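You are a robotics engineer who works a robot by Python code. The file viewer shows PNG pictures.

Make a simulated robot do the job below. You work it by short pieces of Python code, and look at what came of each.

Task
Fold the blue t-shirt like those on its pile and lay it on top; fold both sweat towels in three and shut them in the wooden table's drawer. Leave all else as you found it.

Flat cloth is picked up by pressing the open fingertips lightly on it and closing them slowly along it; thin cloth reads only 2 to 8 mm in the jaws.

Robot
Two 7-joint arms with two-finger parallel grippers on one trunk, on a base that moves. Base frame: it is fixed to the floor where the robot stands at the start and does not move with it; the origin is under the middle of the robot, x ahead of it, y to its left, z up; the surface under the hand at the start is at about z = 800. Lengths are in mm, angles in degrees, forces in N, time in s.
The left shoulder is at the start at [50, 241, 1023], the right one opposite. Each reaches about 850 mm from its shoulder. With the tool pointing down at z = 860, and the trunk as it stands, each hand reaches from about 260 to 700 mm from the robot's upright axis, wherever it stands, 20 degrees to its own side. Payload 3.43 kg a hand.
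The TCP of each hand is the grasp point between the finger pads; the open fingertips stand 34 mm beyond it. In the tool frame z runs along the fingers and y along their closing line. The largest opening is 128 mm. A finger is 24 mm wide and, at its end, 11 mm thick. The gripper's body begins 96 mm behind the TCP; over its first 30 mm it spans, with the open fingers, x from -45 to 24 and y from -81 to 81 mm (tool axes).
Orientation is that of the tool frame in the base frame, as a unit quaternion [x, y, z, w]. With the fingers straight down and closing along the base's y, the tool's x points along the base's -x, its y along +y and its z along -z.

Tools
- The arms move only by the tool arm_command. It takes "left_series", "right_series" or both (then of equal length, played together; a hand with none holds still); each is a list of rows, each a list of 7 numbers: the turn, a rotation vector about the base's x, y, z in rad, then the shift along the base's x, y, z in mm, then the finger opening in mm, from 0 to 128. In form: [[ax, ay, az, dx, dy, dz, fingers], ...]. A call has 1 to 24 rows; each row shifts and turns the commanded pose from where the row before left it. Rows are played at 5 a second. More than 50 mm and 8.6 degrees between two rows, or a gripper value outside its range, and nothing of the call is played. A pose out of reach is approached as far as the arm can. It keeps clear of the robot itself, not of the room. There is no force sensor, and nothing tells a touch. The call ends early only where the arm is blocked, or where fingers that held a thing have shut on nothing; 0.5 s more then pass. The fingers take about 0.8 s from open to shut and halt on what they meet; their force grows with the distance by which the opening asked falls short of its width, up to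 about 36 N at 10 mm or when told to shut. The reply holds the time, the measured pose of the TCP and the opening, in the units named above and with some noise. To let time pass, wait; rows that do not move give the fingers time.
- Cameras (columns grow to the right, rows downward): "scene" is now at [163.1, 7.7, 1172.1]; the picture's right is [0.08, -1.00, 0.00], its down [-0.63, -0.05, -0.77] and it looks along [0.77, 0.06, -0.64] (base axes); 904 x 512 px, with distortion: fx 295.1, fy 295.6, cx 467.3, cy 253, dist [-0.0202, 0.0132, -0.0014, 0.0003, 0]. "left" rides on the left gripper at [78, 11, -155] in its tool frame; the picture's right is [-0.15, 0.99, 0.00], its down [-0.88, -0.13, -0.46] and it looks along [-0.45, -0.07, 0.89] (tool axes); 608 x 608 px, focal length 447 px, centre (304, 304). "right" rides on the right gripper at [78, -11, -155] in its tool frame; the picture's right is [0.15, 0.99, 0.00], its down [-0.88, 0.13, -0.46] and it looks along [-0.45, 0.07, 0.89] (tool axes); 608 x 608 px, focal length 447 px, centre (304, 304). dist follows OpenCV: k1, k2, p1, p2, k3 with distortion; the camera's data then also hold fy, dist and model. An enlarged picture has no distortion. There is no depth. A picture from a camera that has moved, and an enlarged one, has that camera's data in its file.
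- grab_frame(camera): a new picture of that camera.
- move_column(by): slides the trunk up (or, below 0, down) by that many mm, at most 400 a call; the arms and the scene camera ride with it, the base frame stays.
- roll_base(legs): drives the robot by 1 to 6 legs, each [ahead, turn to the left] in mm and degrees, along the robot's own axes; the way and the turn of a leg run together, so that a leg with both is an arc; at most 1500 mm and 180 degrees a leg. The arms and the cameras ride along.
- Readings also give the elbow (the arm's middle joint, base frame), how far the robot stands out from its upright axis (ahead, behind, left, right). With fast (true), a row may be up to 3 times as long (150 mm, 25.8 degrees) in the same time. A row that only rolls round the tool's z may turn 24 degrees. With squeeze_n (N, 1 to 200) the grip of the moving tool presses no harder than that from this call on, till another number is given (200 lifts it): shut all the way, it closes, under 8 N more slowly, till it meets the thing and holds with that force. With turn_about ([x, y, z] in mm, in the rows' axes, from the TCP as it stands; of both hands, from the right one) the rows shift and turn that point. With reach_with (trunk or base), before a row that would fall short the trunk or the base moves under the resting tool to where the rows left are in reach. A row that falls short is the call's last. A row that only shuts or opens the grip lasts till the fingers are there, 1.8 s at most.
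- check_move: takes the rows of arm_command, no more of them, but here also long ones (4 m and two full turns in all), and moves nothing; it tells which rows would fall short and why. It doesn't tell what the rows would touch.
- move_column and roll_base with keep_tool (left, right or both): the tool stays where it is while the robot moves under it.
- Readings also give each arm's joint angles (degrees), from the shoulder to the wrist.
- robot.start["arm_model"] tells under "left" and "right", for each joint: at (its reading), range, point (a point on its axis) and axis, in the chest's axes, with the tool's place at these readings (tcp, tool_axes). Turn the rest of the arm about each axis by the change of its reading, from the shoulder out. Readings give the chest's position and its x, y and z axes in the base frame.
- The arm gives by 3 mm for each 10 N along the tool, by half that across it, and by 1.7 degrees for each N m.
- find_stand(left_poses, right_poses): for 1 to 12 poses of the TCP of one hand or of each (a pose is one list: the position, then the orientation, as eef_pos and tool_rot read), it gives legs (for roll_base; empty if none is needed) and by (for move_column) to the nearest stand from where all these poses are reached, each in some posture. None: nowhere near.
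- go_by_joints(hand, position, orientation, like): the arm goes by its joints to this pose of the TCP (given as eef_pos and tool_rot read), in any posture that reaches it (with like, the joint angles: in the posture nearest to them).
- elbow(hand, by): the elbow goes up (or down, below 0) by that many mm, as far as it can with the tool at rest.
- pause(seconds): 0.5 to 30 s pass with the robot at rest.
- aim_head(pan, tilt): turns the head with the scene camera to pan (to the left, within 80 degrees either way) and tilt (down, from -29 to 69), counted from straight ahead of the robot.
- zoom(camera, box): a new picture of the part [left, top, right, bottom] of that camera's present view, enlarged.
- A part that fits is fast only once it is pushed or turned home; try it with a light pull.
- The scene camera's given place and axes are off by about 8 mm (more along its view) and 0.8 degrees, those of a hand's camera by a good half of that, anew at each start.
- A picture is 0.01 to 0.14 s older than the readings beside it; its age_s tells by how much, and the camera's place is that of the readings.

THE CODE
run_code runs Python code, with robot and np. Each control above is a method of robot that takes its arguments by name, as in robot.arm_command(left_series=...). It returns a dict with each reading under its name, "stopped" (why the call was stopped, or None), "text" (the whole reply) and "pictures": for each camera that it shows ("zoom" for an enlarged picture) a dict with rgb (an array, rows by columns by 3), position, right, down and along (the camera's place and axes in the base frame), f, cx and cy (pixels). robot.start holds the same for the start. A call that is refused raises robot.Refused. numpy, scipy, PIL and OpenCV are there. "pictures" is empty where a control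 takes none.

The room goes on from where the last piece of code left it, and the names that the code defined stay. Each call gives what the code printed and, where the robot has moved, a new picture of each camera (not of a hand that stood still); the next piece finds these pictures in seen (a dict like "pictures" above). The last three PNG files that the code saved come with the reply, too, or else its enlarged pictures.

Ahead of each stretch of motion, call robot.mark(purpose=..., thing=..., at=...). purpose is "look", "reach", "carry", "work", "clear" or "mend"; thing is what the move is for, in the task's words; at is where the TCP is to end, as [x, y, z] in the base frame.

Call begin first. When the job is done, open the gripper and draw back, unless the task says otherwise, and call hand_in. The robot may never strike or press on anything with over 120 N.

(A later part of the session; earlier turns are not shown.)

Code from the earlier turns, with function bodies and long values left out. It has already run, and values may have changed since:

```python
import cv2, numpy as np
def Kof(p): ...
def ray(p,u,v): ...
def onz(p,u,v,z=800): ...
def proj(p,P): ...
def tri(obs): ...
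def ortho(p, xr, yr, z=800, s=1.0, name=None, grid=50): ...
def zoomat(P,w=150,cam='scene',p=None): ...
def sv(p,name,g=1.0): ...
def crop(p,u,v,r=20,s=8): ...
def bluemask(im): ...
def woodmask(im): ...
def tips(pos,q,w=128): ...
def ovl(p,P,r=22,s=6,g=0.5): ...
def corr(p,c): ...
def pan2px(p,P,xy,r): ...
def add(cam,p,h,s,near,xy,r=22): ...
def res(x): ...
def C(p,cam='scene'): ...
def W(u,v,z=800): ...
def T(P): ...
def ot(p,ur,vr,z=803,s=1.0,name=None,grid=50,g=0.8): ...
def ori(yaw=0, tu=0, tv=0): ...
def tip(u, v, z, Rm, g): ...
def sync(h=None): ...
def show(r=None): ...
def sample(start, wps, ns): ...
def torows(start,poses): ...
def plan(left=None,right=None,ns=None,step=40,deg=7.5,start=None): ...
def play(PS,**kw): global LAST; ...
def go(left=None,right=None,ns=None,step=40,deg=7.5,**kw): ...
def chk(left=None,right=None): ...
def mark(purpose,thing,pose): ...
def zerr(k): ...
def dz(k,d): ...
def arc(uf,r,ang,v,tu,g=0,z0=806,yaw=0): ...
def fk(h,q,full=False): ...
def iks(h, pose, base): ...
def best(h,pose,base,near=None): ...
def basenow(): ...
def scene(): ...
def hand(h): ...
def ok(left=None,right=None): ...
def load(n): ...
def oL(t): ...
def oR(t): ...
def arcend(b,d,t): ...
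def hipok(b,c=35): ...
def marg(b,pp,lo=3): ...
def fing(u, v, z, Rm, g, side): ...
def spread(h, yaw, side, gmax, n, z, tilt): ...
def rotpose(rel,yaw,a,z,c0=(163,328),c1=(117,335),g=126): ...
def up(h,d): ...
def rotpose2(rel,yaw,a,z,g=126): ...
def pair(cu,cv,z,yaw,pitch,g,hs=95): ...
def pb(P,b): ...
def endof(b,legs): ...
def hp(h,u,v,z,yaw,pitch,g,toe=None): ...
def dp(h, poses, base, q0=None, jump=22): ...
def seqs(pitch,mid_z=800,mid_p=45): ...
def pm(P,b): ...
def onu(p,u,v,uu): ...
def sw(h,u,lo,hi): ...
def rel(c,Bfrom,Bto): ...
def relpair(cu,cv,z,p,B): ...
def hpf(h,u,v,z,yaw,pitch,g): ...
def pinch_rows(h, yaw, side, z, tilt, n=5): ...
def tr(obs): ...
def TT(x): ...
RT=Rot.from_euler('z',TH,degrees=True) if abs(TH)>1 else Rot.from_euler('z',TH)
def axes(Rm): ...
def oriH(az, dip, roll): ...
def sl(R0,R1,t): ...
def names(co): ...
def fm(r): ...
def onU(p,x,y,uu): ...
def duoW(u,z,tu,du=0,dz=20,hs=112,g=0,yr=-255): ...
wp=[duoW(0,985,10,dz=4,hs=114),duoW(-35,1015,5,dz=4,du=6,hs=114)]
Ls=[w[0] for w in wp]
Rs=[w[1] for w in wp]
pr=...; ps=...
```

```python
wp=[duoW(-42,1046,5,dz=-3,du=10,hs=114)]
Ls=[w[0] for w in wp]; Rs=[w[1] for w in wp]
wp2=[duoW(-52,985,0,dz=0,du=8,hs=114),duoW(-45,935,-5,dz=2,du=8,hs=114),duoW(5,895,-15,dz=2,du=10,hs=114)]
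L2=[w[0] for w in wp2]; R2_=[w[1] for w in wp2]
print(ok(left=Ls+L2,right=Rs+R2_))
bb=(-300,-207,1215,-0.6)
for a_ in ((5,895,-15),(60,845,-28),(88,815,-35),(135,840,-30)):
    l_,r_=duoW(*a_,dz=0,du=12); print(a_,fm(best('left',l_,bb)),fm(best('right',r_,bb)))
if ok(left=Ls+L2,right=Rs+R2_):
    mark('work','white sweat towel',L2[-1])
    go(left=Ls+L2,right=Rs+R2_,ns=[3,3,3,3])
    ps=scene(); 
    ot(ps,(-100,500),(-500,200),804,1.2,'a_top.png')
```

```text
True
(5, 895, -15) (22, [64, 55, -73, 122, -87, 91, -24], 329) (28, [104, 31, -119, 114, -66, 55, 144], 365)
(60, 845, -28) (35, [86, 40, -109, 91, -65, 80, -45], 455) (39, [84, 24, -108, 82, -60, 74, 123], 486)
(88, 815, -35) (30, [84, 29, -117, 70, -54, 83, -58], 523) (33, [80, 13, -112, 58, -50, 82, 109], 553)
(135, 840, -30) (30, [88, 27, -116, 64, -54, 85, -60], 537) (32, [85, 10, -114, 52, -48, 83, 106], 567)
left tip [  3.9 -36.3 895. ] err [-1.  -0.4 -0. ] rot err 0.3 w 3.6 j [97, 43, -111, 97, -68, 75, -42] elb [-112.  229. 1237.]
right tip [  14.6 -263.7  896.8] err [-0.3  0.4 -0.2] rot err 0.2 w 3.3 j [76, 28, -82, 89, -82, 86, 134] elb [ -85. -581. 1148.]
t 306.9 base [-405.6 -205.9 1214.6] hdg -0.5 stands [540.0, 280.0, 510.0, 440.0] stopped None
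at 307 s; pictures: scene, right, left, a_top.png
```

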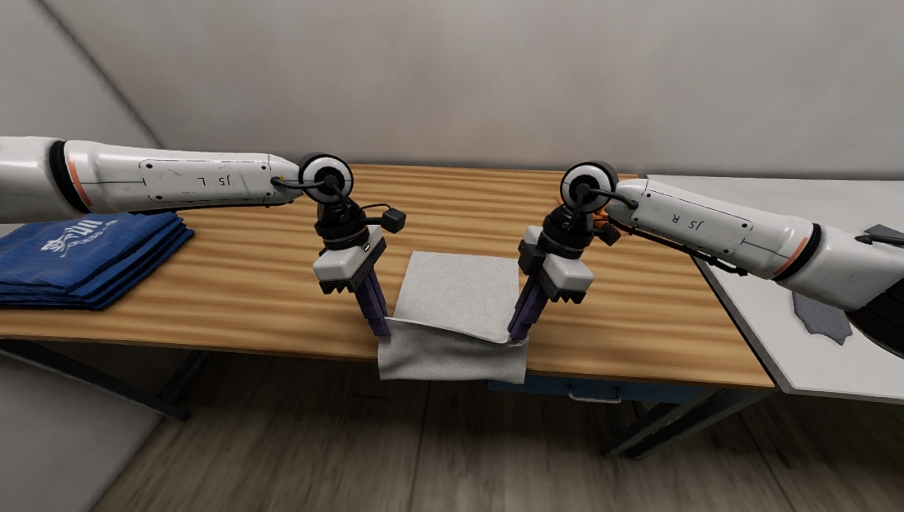

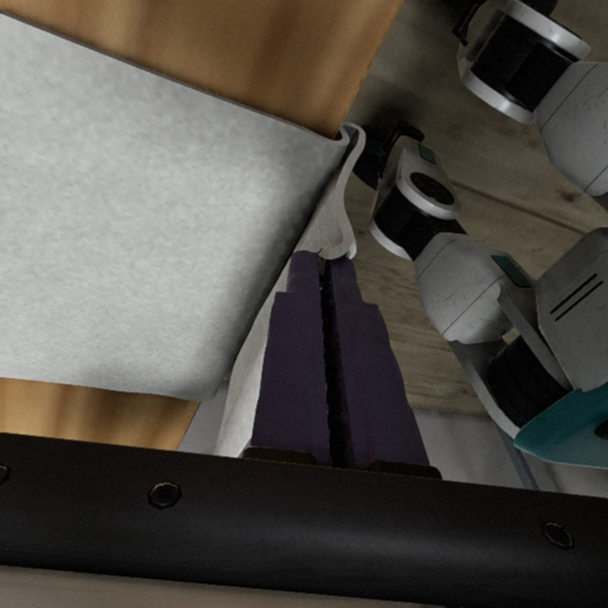

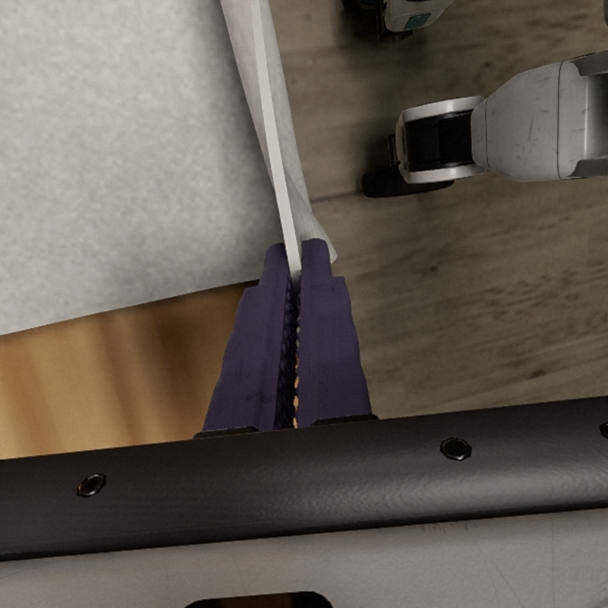

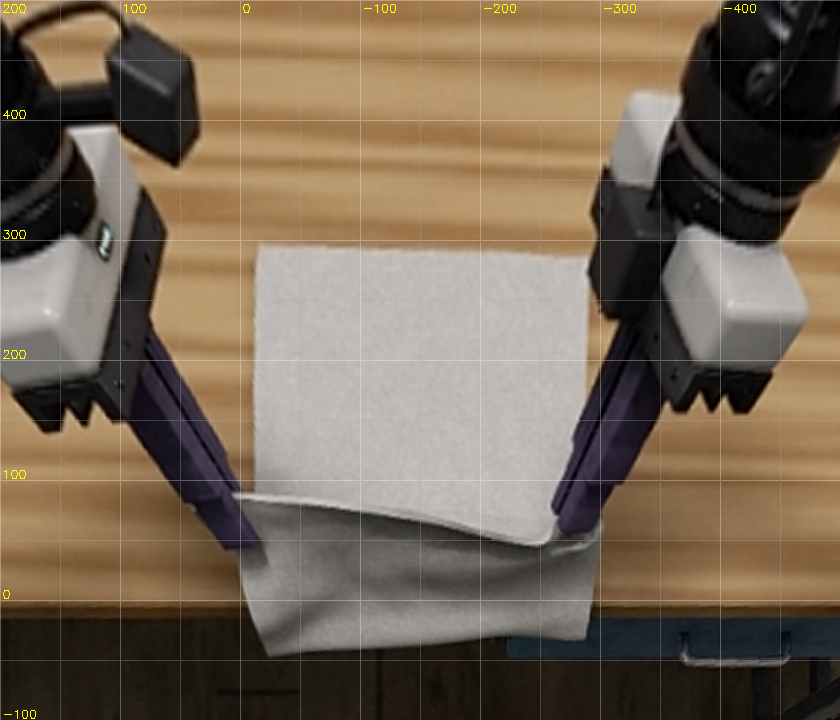

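```python
LAST=robot.roll_base(legs=[[108,0]],keep_tool='both'); show(); sync()
wp=[duoW(55,855,-28,dz=0,du=14,hs=115),duoW(87,819,-35,dz=0,du=17,hs=115)]
Ls=[w[0] for w in wp]; Rs=[w[1] for w in wp]
if ok(left=Ls,right=Rs):
    mark('work','white sweat towel',Ls[-1])
    go(left=Ls,right=Rs,ns=[3,4])
    ps=scene(); 
    ot(ps,(-100,400),(-400,100),808,1.6,'a_top.png')
```

```text
left tip [  5.6 -36.4 895.4] err [ 0.7 -0.4  0.4] rot err 0.2 w 3.6 j [100, 54, -115, 123, -75, 70, -27] elb [ -44.  270. 1242.]
right tip [  15.9 -264.3  897. ] err [ 0.9 -0.3  0. ] rot err 0.0 w 3.3 j [73, 37, -83, 116, -86, 81, 151] elb [  -1. -621. 1141.]
t 310.7 base [-296.4 -207.  1215.1] hdg -0.6 stands [430.0, 280.0, 550.0, 470.0] stopped None
left tip [ 86.6 -34.6 818.5] err [-0.4  0.3 -0.5] rot err 0.2 w 3.6 j [82, 31, -112, 72, -58, 85, -56] elb [  30.  175. 1171.]
right tip [ 104.1 -264.6  819.2] err [0.2 0.6 0.2] rot err 0.3 w 3.3 j [68, 16, -85, 59, -74, 94, 116] elb [  32. -516. 1101.]
t 312.7 base [-296.1 -206.8 1215.1] hdg -0.6 stands [610.0, 280.0, 460.0, 370.0] stopped None
at 313 s; pictures: scene, right, left, a_top.png
```

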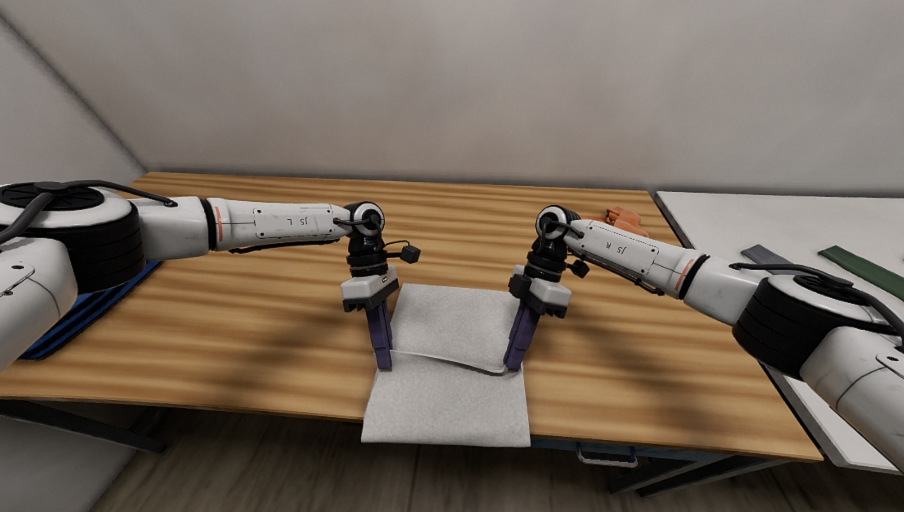

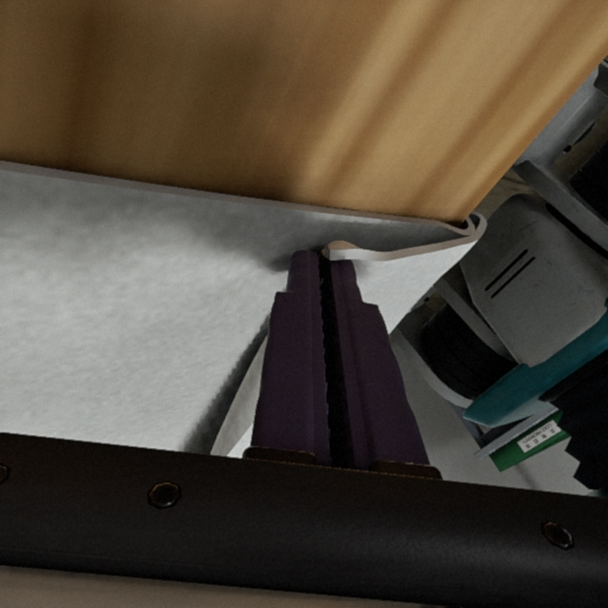

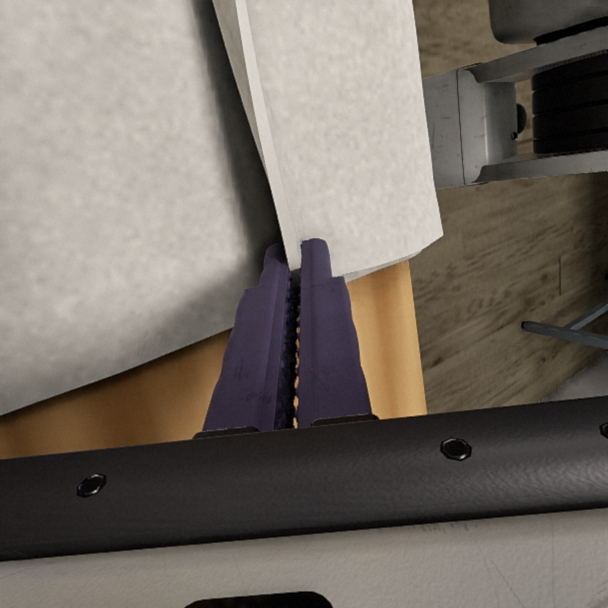

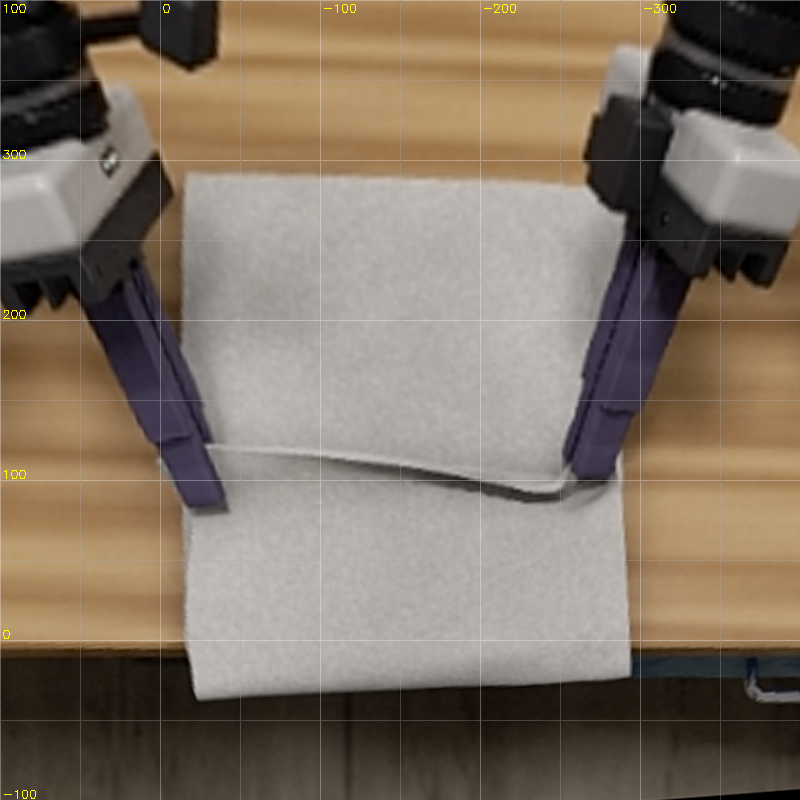

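```python
pr=hand('right'); pl=hand('left')
r=tri([(ps,362,441),(pl,442,236)]); print(T(r[0]),r[1])
r=tri([(ps,530,446),(pr,481,218)]); print(T(r[0]),r[1])
print(T(onz(ps,403,284,804)),T(onz(ps,508,291,804)))
z1=C(robot.zoom(camera='right',box=[280,140,520,380])['pictures']['zoom'],'right'); sv(z1,'a_z1.png',0.7)
z2=C(zoomat(W(40,-150,810),230),'scene'); sv(z2,'a_z2.png',0.8)
```

```text
[-33.3 -18.4 794.8] [2.2 2.2]
[ -19.4 -293.4  797.2] [1.8 1.8]
[291.  -15.7 804. ] [ 288.5 -265.3  804. ]
at 313 s; pictures: a_z1.png, a_z2.png
```

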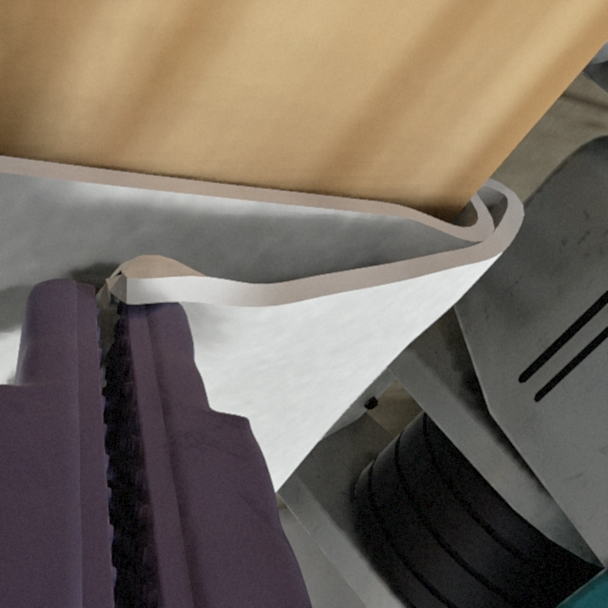

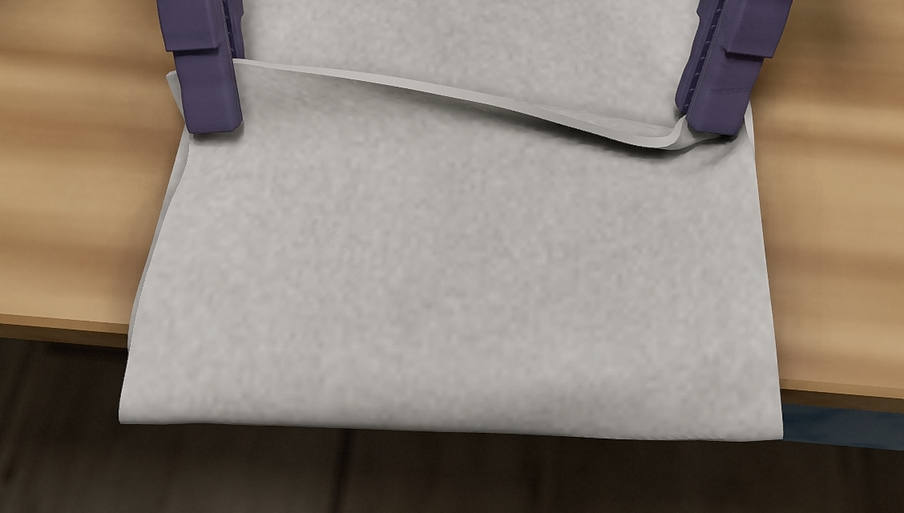

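```python
def onV(p,x,y,vv):
    a=onz(p,x,y,0.0); c=np.array(p['position'],float)
    A_,C_=T(a),T(c)
    t=(vv-C_[1])/(A_[1]-C_[1]); return C_+t*(A_-C_)
print(T(z1['position']))
for px in ((0,165),(200,188),(390,208),(440,222),(470,235),(486,222),(470,190),(490,183),(515,208),(500,243),(400,265),(280,295),(130,290)):
    print(px,onV(z1,*px,-290), T(onz(z1,*px,803)))
```

```text
[ 230.2 -370.9  924.6]
(0, 165) [ 132.2 -290.   808.3] [ 127.7 -286.3  803. ]
(200, 188) [  89.6 -290.   807.3] [  84.4 -287.   803. ]
(390, 208) [  33.7 -290.   805.4] [  29.7 -288.4  803. ]
(440, 222) [  18.6 -290.   807.9] [   9.7 -286.6  803. ]
(470, 235) [  10.9 -290.   811.2] [  -5.  -284.1  803. ]
(486, 222) [  -1.5 -290.   805.6] [  -6.6 -288.2  803. ]
(470, 190) [  -8.  -290.   793.8] [   8.8 -295.7  803. ]
(490, 183) [ -21.5 -290.   789.2] [   4.1 -298.2  803. ]
(515, 208) [ -22.2 -290.   798.3] [ -12.7 -293.   803. ]
(500, 243) [   0.9 -290.   812.8] [ -19.1 -282.9  803. ]
(400, 265) [  47.5 -290.   823.4] [  10.7 -273.7  803. ]
(280, 295) [  89.6 -290.   833.7] [  42.1 -262.7  803. ]
(130, 290) [ 122.2 -290.   834.4] [  84.7 -261.8  803. ]
at 313 s; pictures: none, as the robot has not moved
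```

```python
def fpose(P,Rm,g,d):
    # inner face of the fingertip that lies toward table direction d is at P
    y=RT.inv().apply(Rm.apply([0,1,0])); n=y if np.dot(y,d)>0 else -y
    c=np.array(P,float)-n*max(g,4)/2
    return tip(*c,Rm,g)
UP=[1,0,0]; UM=[-1,0,0]
oL1,oR1=ori(90,-35,-10),ori(-255,-35,15)
aL,aR=np.array([92,-35,817.]),np.array([91,-266,817.])
Ls=[fpose(aL,oL1,0,UP)]; Rs=[fpose(aR,oR1,0,UP)]
Lo=[fpose(aL,oL1,24,UP),fpose(aL+[25,0,3],oL1,30,UP),fpose(aL+[62,0,25],oL1,34,UP)]
Ro=[fpose(aR,oR1,24,UP),fpose(aR+[25,0,3],oR1,30,UP),fpose(aR+[62,0,25],oR1,34,UP)]
Lo+=[tip(190,-36,880,ori(90,-20,-5),45),tip(240,-36,880,ori(90,-10,0),50),tip(277,-36,850,ori(90,-3,0),50)]
Ro+=[tip(190,-268,885,ori(-215,-18,10),45),tip(240,-270,885,ori(-150,-8,4),50),tip(276,-271,850,ori(-90,-3,0),50)]
print(ok(left=Ls+Lo,right=Rs+Ro))
if ok(left=Ls+Lo,right=Rs+Ro):
    mark('work','white sweat towel',Ls[-1])
    go(left=Ls,right=Rs,ns=[2])
    mark('clear','white sweat towel',Lo[2])
    go(left=Lo[:3],right=Ro[:3],ns=[3,2,2])
    ps=scene(); ot(ps,(-100,400),(-400,100),808,1.6,'a_top.png')
```

```text
True
left tip [ 90.6 -34.7 818.4] err [ 0.2 -0.   0.4] rot err 0.4 w 3.6 j [82, 30, -112, 71, -58, 85, -56] elb [  31.  173. 1171.]
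right tip [  89.9 -266.2  818.5] err [0.5 0.6 0.6] rot err 0.3 w 3.3 j [67, 18, -85, 64, -74, 93, 119] elb [  28. -530. 1099.]
t 313.7 base [-296.1 -206.9 1215.1] hdg -0.6 stands [600.0, 280.0, 460.0, 390.0] stopped None
left tip [139.8 -34.3 852. ] err [-0.1 -0.   0.2] rot err 0.3 w 34.6 j [84, 24, -109, 56, -56, 95, -63] elb [  46.  140. 1176.]
right tip [ 139.1 -270.5  850.4] err [0.  1.1 0.1] rot err 0.2 w 34.3 j [72, 12, -84, 48, -72, 100, 111] elb [  44. -494. 1121.]
t 315.6 base [-296.1 -206.9 1215.1] hdg -0.6 stands [650.0, 280.0, 420.0, 350.0] stopped None
at 316 s; pictures: scene, right, left, a_top.png
```

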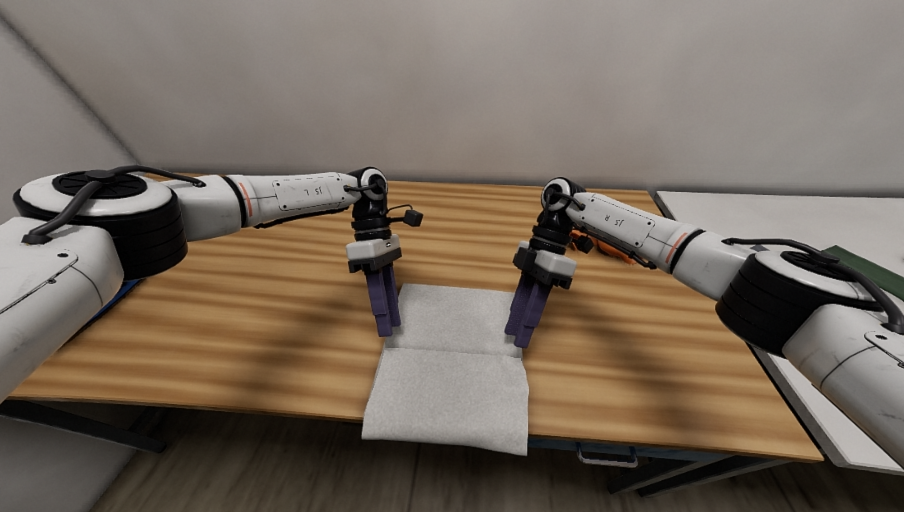

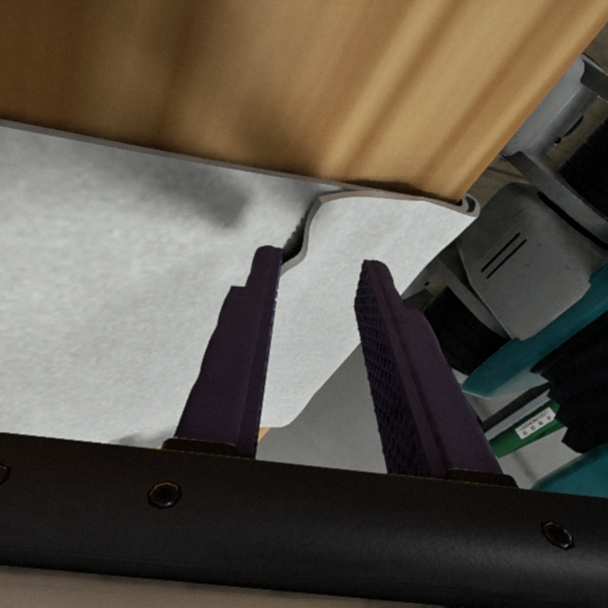

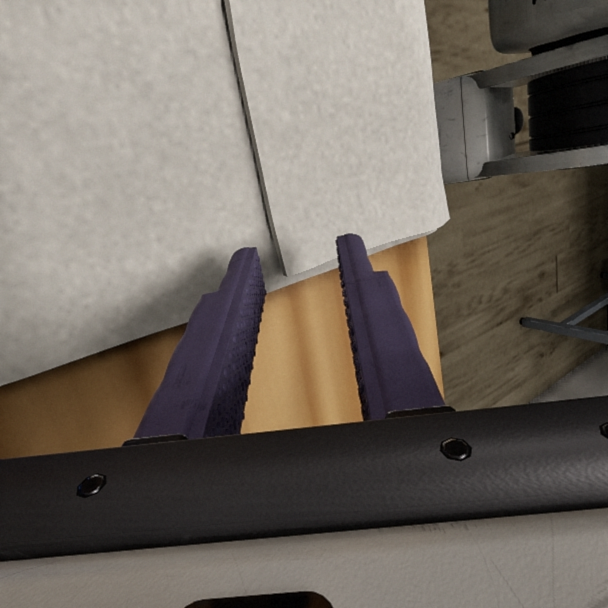

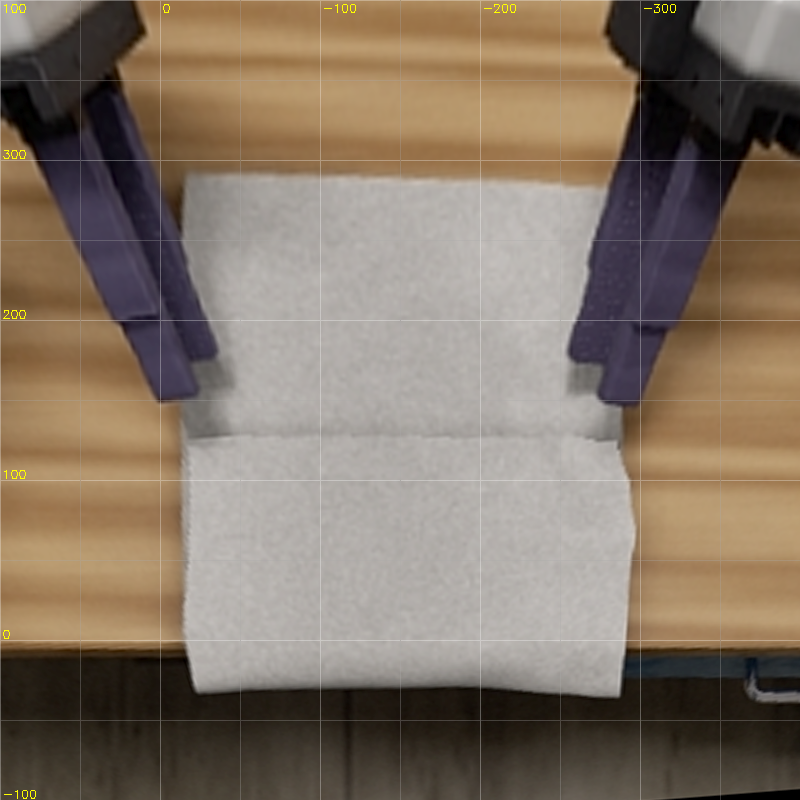

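```python
if ok(left=Lo[3:],right=Ro[3:]):
    mark('reach','white sweat towel',Lo[-1])
    go(left=Lo[3:],right=Ro[3:])
    pr=hand('right'); pl=hand('left')
    ot(pl,(200,380),(-120,40),804,3.5,'a_topl.png',grid=20)
    ot(pr,(200,380),(-350,-190),804,3.5,'a_topr.png',grid=20)
```

```text
left tip [276.7 -35.7 849.2] err [-0.3  0.2 -0.8] rot err 0.2 w 49.5 j [92, 20, -114, 60, -75, 73, -53] elb [  54.  122. 1215.]
right tip [ 276.5 -270.7  849.7] err [ 0.5  0.5 -0.3] rot err 0.2 w 49.5 j [80, 4, -90, 47, -95, 85, -48] elb [  58. -455. 1161.]
t 320.7 base [-296.  -206.9 1215.4] hdg -0.6 stands [650.0, 280.0, 410.0, 310.0] stopped None
at 321 s; pictures: scene, right, left, a_topl.png, a_topr.png
```

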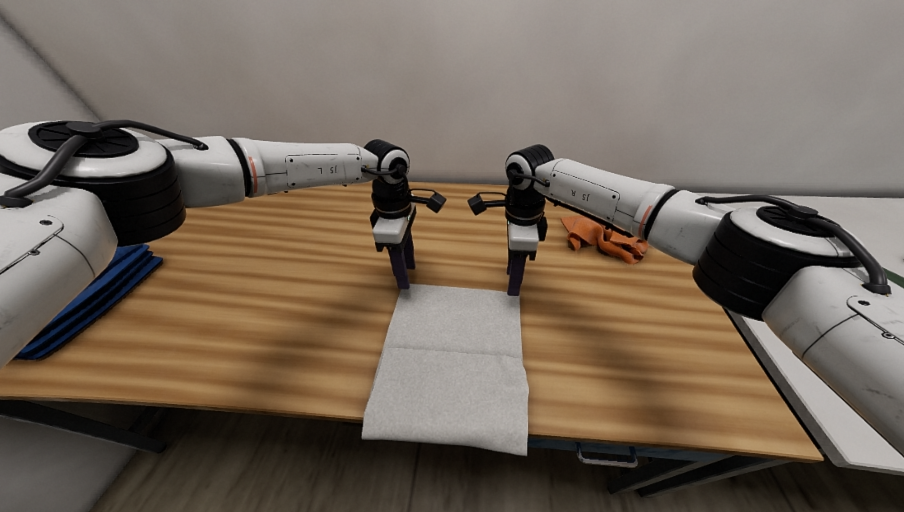

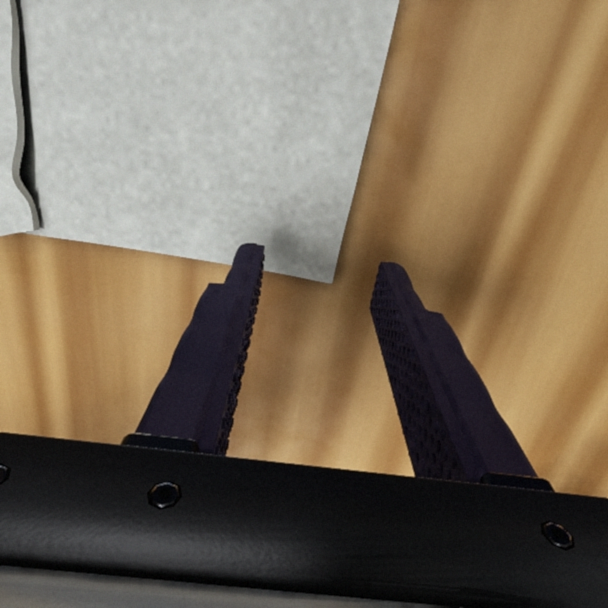

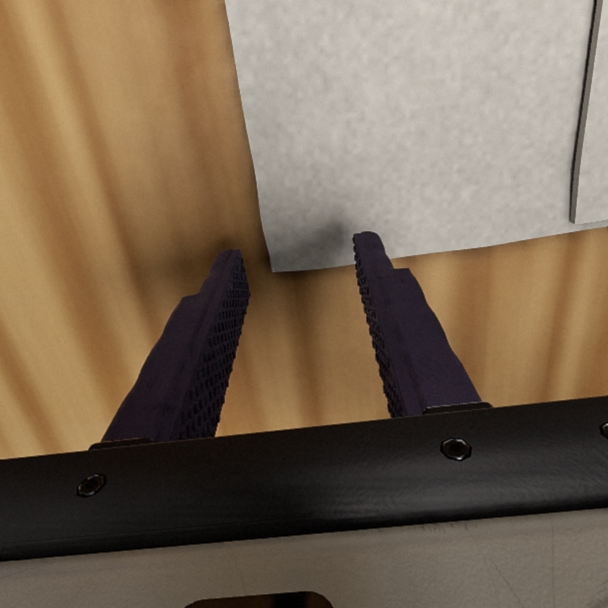

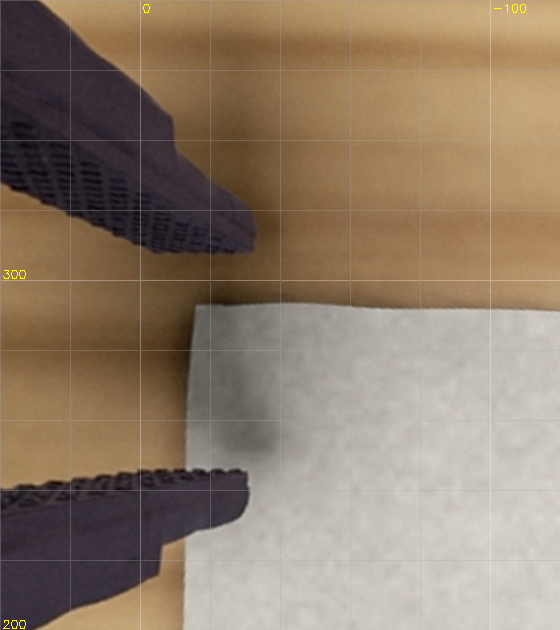

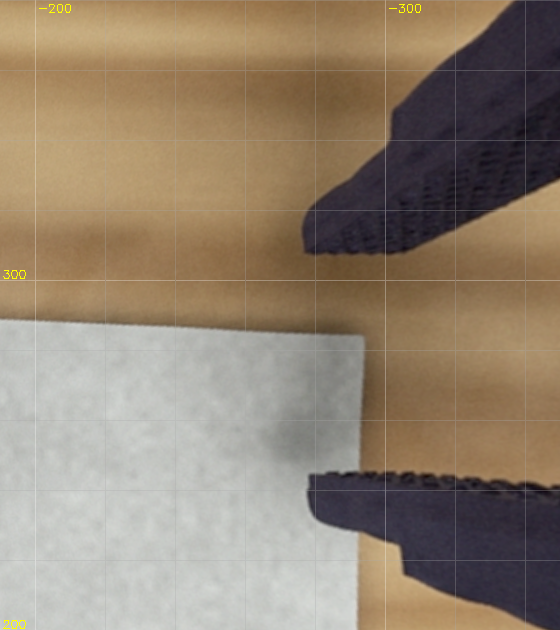

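```python
def scoop(P,yaw,d,gs,sgn):
    # inner fingertip (toward d) stays at P; outer one is kept ~2.5 mm lower
    out=[]
    for g in gs:
        t=min(4.0,np.degrees(np.arctan(2.5/max(g,1))))
        out.append(fpose(P,ori(yaw,sgn*t,0),g,d))
    return out
pL,pR=np.array([260,-33,802.3]),np.array([252,-275,802.3])
l0=scoop(pL,90,UM,[48],-1); r0=scoop(pR,-90,UM,[48],-1)
lh=scoop(pL+[0,0,12],90,UM,[48],-1); rh=scoop(pR+[0,0,12],-90,UM,[48],-1)
if ok(left=lh+l0,right=rh+r0):
    mark('reach','white sweat towel',l0[0])
    go(left=lh+l0,right=rh+r0,ns=[2,3])
```

```text
left tip [284.1 -32.5 802.1] err [0.1 0.5 1.1] rot err 0.1 w 49.5 j [85, 17, -114, 52, -76, 70, -57] elb [  57.  106. 1183.]
right tip [ 276.2 -274.3  802.4] err [0.2 0.8 1.4] rot err 0.3 w 49.5 j [76, 2, -91, 41, -96, 80, -51] elb [  52. -444. 1138.]
t 322.0 base [-296.6 -207.  1215.5] hdg -0.6 stands [650.0, 280.0, 390.0, 300.0] stopped None
at 322 s; pictures: scene, right, left
```

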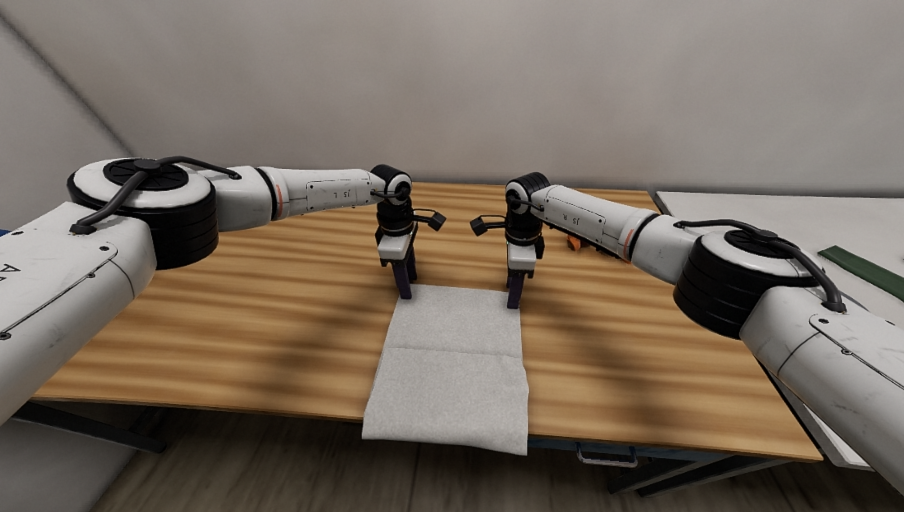

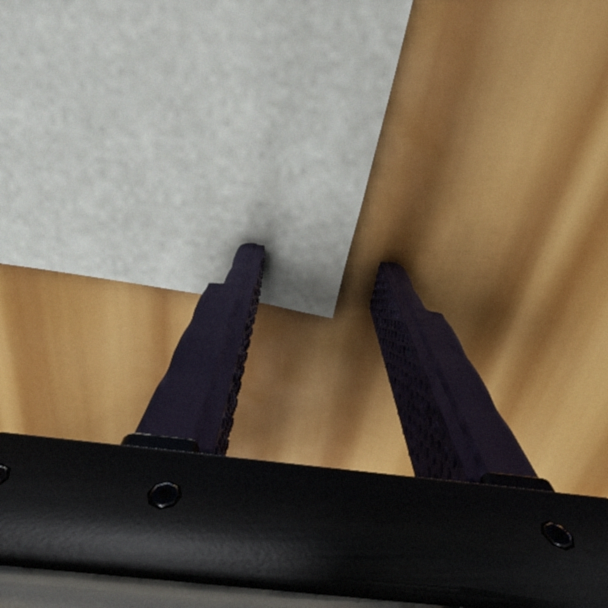

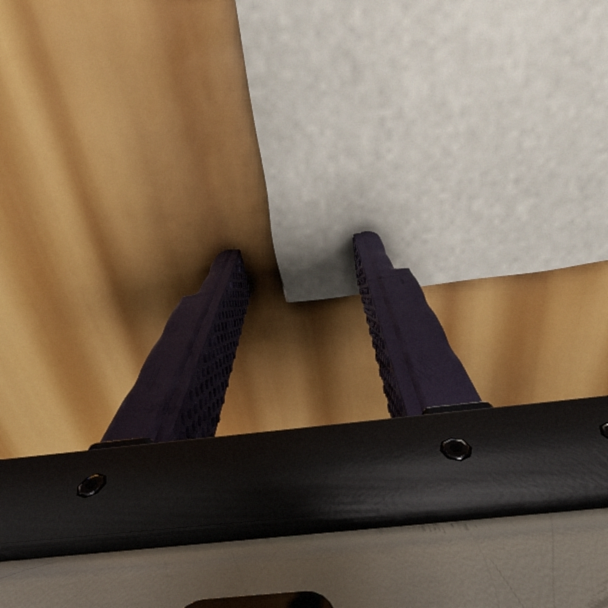

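```python
gs=[40,32,24,16,8,0]
lc=scoop(pL,90,UM,gs,-1); rc=scoop(pR,-90,UM,gs,-1)
mark('reach','white sweat towel',lc[-1])
play({'left':lc+[lc[-1]],'right':rc+[rc[-1]]})
```

```text
at 324 s; pictures: scene, right, left
```

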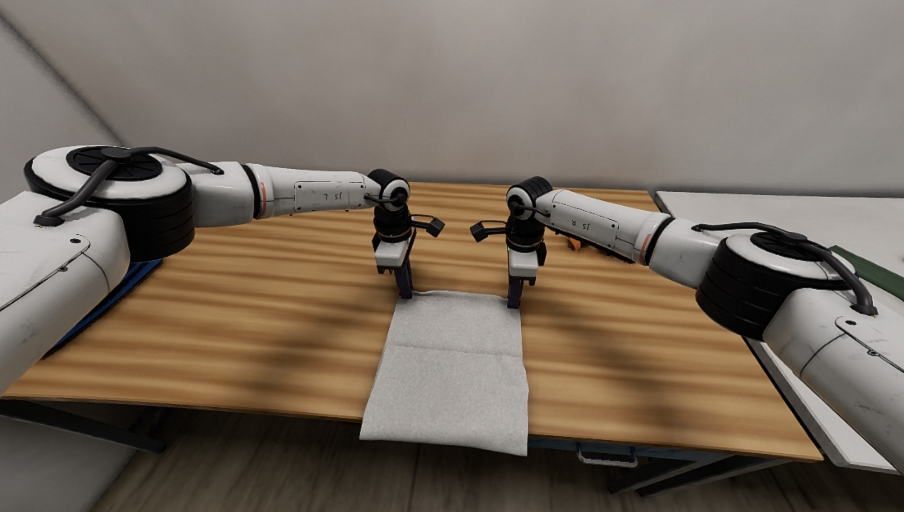

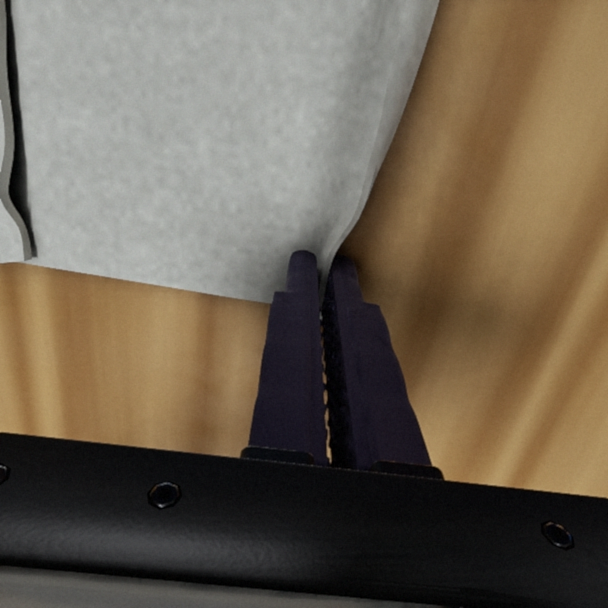

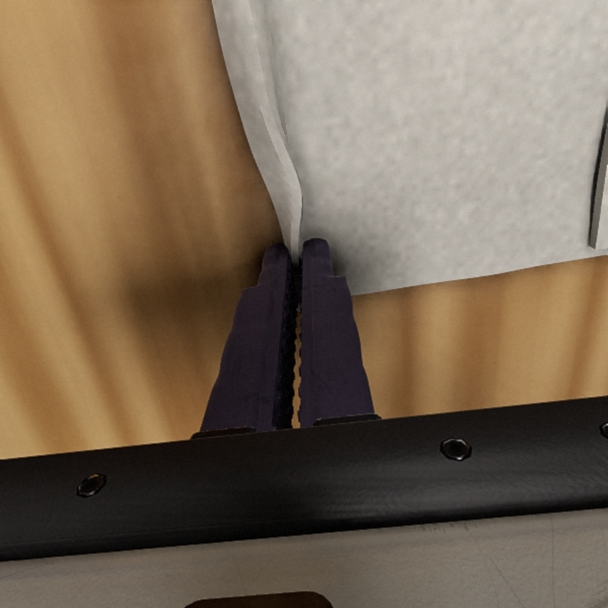

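```python
show()
z1=C(robot.zoom(camera='left',box=[200,120,400,320])['pictures']['zoom'],'left'); sv(z1,'a_z1.png',0.6)
z2=C(robot.zoom(camera='right',box=[230,130,430,330])['pictures']['zoom'],'right'); sv(z2,'a_z2.png',0.6)
z3=C(zoomat(W(180,-150,810),200),'scene'); sv(z3,'a_z3.png',0.8)
```

```text
left tip [262.8 -33.2 803.3] err [ 0.6 -0.1  1.1] rot err 0.3 w 4.6 j [88, 20, -117, 60, -75, 68, -53] elb [  54.  122. 1195.]
right tip [ 254.1 -274.5  803.3] err [0.2 0.4 1.1] rot err 0.3 w 4.3 j [75, 7, -92, 51, -96, 81, -46] elb [  51. -467. 1136.]
t 323.9 base [-296.4 -207.1 1214.9] hdg -0.6 stands [630.0, 280.0, 410.0, 320.0] stopped None
at 324 s; pictures: a_z1.png, a_z2.png, a_z3.png
```

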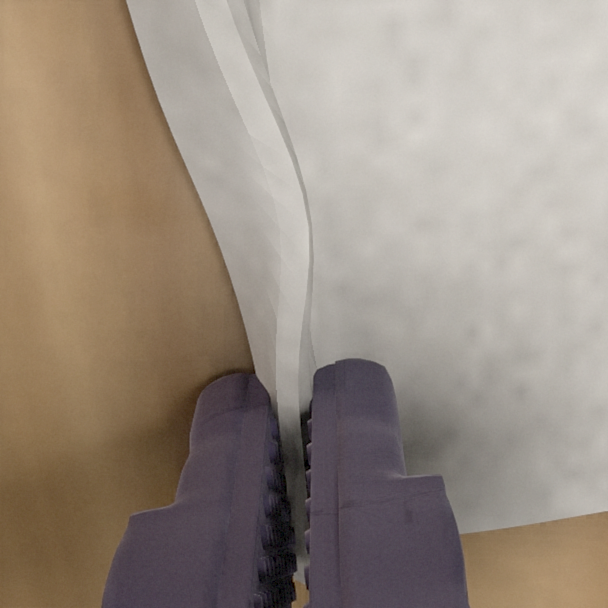

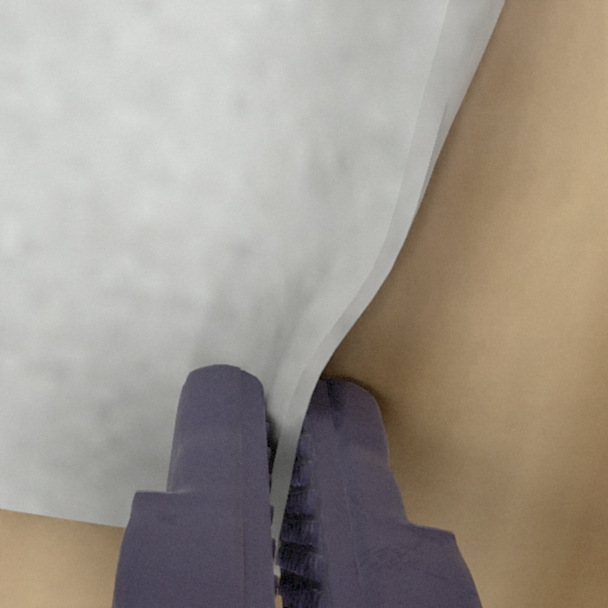

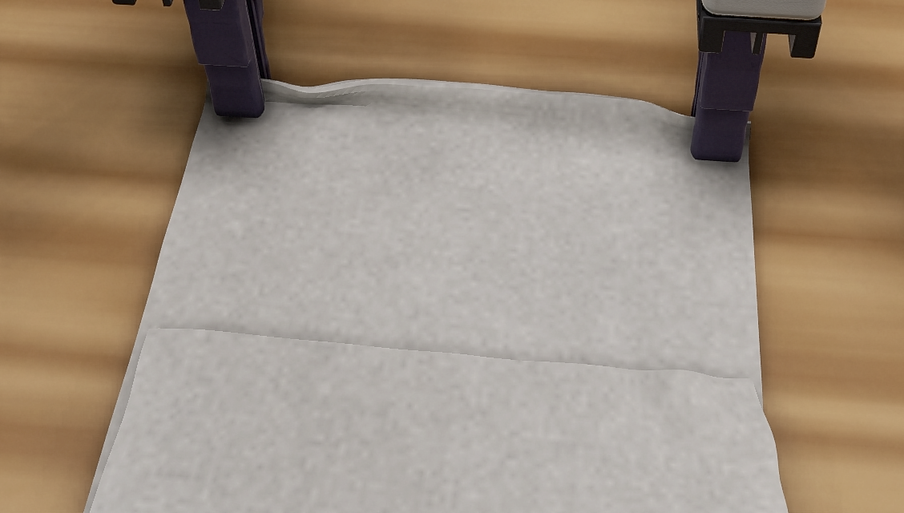

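```python
ps=scene(); ot(ps,(-100,400),(-400,100),808,1.6,'a_top.png')
def duoF(u,z,tu,tv=0,du=0,g=0,vl=-34,vr=-274):
    return tip(u,vl,z,ori(90,tu,-tv),g), tip(u+du,vr,z,ori(-90,tu,tv),g)
for D in (296,440,480):
  bb=(-D,-207,1215,-0.6)
  for a_ in ((225,865,0),(140,905,15),(65,870,35),(18,820,50),(-35,835,50)):
    for tv in (0,12):
      l_,r_=duoF(*a_,tv); print(D,a_,tv,fm(best('left',l_,bb)),fm(best('right',r_,bb)))
```

```text
296 (225, 865, 0) 0 (40, [90, 33, -105, 84, -88, 75, -38], 480) (38, [88, 15, -102, 74, -88, 77, -31], 511)
296 (225, 865, 0) 12 (46, [87, 40, -101, 85, -82, 68, -47], 476) (47, [86, 24, -100, 79, -84, 68, -37], 496)
296 (140, 905, 15) 0 (21, [67, 47, -74, 123, -118, 93, -18], 325) (30, [104, 22, -115, 114, -101, 67, 4], 367)
296 (140, 905, 15) 12 (19, [39, 48, -42, 125, -120, 94, -33], 319) (25, [109, 30, -122, 119, -103, 51, 2], 345)
296 (65, 870, 35) 0 (-4, [-20, -3, -19, 148, 163, 94, -82], 209) (8, [-17, -12, -40, 136, 143, 94, -73], 267)
296 (65, 870, 35) 12 (-5, [-20, 16, -10, 149, -169, 89, -67], 202) (3, [-21, -12, -29, 141, 161, 89, -79], 239)
296 (18, 820, 50) 0 (2, [-53, 2, -18, 142, 151, 42, -70], 238) (13, [-44, -3, -41, 131, 125, 51, -55], 288)
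296 (18, 820, 50) 12 (2, [-49, 28, -17, 142, 160, 40, -46], 234) (8, [-48, 0, -31, 136, 149, 42, -66], 266)
296 (-35, 835, 50) 0 (-2, [-67, 5, -21, 146, 139, 34, -59], 217) (9, [-54, 2, -47, 135, 113, 50, -46], 271)
296 (-35, 835, 50) 12 (-3, [-68, 16, -11, 147, 164, 28, -62], 212) (4, [-59, 5, -36, 140, 136, 36, -56], 246)
440 (225, 865, 0) 0 None None
440 (225, 865, 0) 12 None None
440 (140, 905, 15) 0 (44, [92, 35, -101, 88, -101, 71, -33], 465) (40, [90, 17, -99, 79, -102, 74, -26], 497)
440 (140, 905, 15) 12 (51, [86, 43, -94, 89, -96, 64, -42], 462) (49, [86, 26, -93, 84, -100, 66, -31], 481)
440 (65, 870, 35) 0 (22, [92, 44, -118, 122, -142, 66, 7], 329) (29, [93, 21, -118, 113, -135, 71, 17], 371)
440 (65, 870, 35) 12 (20, [66, 58, -90, 123, -144, 58, -11], 326) (21, [97, 29, -124, 117, -143, 55, 23], 352)
440 (18, 820, 50) 0 (1, [-14, 16, -24, 128, 163, 65, -57], 305) (18, [-12, -4, -34, 118, 146, 66, -60], 348)
440 (18, 820, 50) 12 (-3, [86, 45, -142, 128, 167, 65, 43], 303) (0, [-9, 10, -34, 122, 164, 61, -53], 331)
440 (-35, 835, 50) 0 (6, [-19, 26, -31, 137, 158, 69, -47], 262) (17, [-2, 15, -55, 127, 146, 83, -38], 310)
440 (-35, 835, 50) 12 (2, [64, 59, -122, 138, 162, 70, 26], 258) (7, [-13, 17, -41, 131, 157, 66, -44], 289)
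480 (225, 865, 0) 0 None None
480 (225, 865, 0) 12 None None
480 (140, 905, 15) 0 (45, [91, 30, -100, 76, -99, 70, -40], 505) (36, [84, 13, -89, 66, -107, 78, -36], 534)
480 (140, 905, 15) 12 (51, [86, 37, -93, 77, -93, 64, -49], 501) (44, [84, 21, -90, 71, -99, 67, -40], 520)
480 (65, 870, 35) 0 (26, [95, 41, -120, 114, -138, 60, 4], 366) (31, [91, 21, -115, 105, -133, 68, 10], 404)
480 (65, 870, 35) 12 (26, [81, 53, -105, 115, -138, 50, -8], 363) (26, [94, 29, -120, 109, -138, 51, 14], 387)
480 (18, 820, 50) 0 (-2, [-11, 0, -13, 122, 166, 62, -76], 333) (15, [-7, -8, -29, 112, 149, 64, -65], 373)
480 (18, 820, 50) 12 (-7, [97, 33, -153, 122, 171, 61, 58], 331) (-4, [-7, -1, -25, 116, 168, 59, -66], 357)
480 (-35, 835, 50) 0 (1, [-16, 14, -23, 132, 163, 67, -60], 286) (19, [-13, -3, -36, 122, 145, 69, -61], 331)
480 (-35, 835, 50) 12 (-4, [88, 46, -143, 132, 168, 68, 43], 283) (1, [-11, 8, -33, 126, 163, 64, -55], 312)
at 324 s; pictures: a_top.png
```

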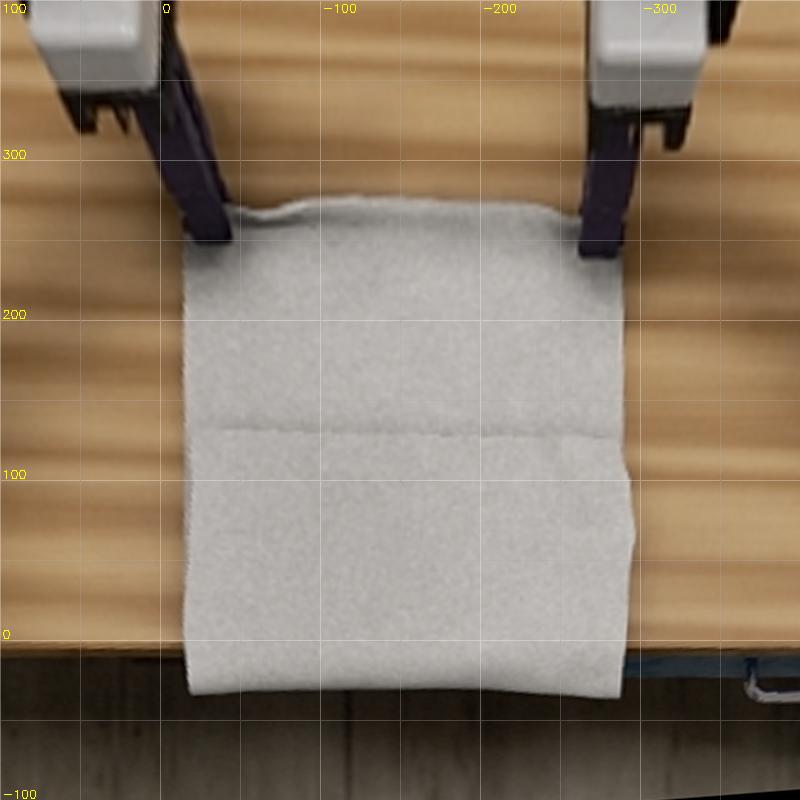

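```python
bb=(-445,-207,1215,-0.6)
for a_ in ((65,875,27),(20,822,35),(-35,845,35)):
    l_,r_=duoF(*a_,5); print(a_,fm(best('left',l_,bb)),fm(best('right',r_,bb)))
wp=[duoF(252,830,-4,du=-8),duoF(215,875,0,2,du=-6),duoF(145,908,12,5,du=-3)]
Ls=[w[0] for w in wp]; Rs=[w[1] for w in wp]
if ok(left=Ls,right=Rs):
    mark('work','white sweat towel',Ls[-1])
    go(left=Ls,right=Rs,ns=[2,3,3])
    LAST=robot.roll_base(legs=[[-150,0]],keep_tool='both'); show(); sync()
    wp=[duoF(80,885,25,5,du=0),duoF(36,845,33,5,du=0),duoF(24,826,35,5,du=0)]
    Ls=[w[0] for w in wp]; Rs=[w[1] for w in wp]
    if ok(left=Ls,right=Rs):
        mark('work','white sweat towel',Ls[-1])
        go(left=Ls,right=Rs,ns=[3,3,2])
        ps=scene(); ot(ps,(-100,400),(-400,100),812,1.6,'a_top.png')
```

```text
(65, 875, 27) (27, [50, 46, -62, 117, -137, 82, -28], 353) (35, [91, 27, -110, 109, -125, 65, 4], 386)
(20, 822, 35) (8, [81, 49, -119, 126, -156, 63, 12], 314) (17, [93, 19, -129, 118, -147, 65, 33], 350)
(-35, 845, 35) (4, [87, 51, -126, 138, -160, 70, 20], 256) (15, [97, 16, -131, 129, -147, 72, 42], 298)
left tip [144.9 -34.1 907.8] err [-0.1 -0.1 -0.2] rot err 0.1 w 4.6 j [109, 46, -122, 120, -98, 60, -15] elb [ -25.  245. 1280.]
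right tip [ 142.1 -273.8  908.3] err [0.1 0.1 0.3] rot err 0.2 w 4.3 j [83, 30, -90, 113, -108, 82, -7] elb [  25. -592. 1181.]
t 326.3 base [-296.3 -207.  1214.9] hdg -0.6 stands [480.0, 280.0, 520.0, 440.0] stopped None
left tip [146.  -33.1 907.6] err [ 1.   0.8 -0.4] rot err 0.2 w 4.6 j [101, 32, -116, 82, -84, 60, -41] elb [-124.  183. 1259.]
right tip [ 142.8 -272.5  908. ] err [ 0.8  1.4 -0. ] rot err 0.2 w 4.3 j [84, 19, -88, 75, -103, 77, -34] elb [-101. -532. 1181.]
t 330.1 base [-444.9 -205.5 1214.1] hdg -0.5 stands [630.0, 280.0, 460.0, 390.0] stopped None
left tip [ 23.1 -34.4 825.9] err [-0.8 -0.4 -0. ] rot err 0.2 w 4.6 j [87, 47, -124, 126, -155, 61, 16] elb [-168.  248. 1192.]
right tip [  23.5 -273.6  825.9] err [-0.5  0.2 -0.1] rot err 0.4 w 4.3 j [70, 30, -104, 118, -153, 76, 10] elb [-139. -590. 1117.]
t 332.4 base [-445.4 -205.5 1214.2] hdg -0.5 stands [480.0, 280.0, 530.0, 440.0] stopped None
at 332 s; pictures: scene, right, left, a_top.png
```

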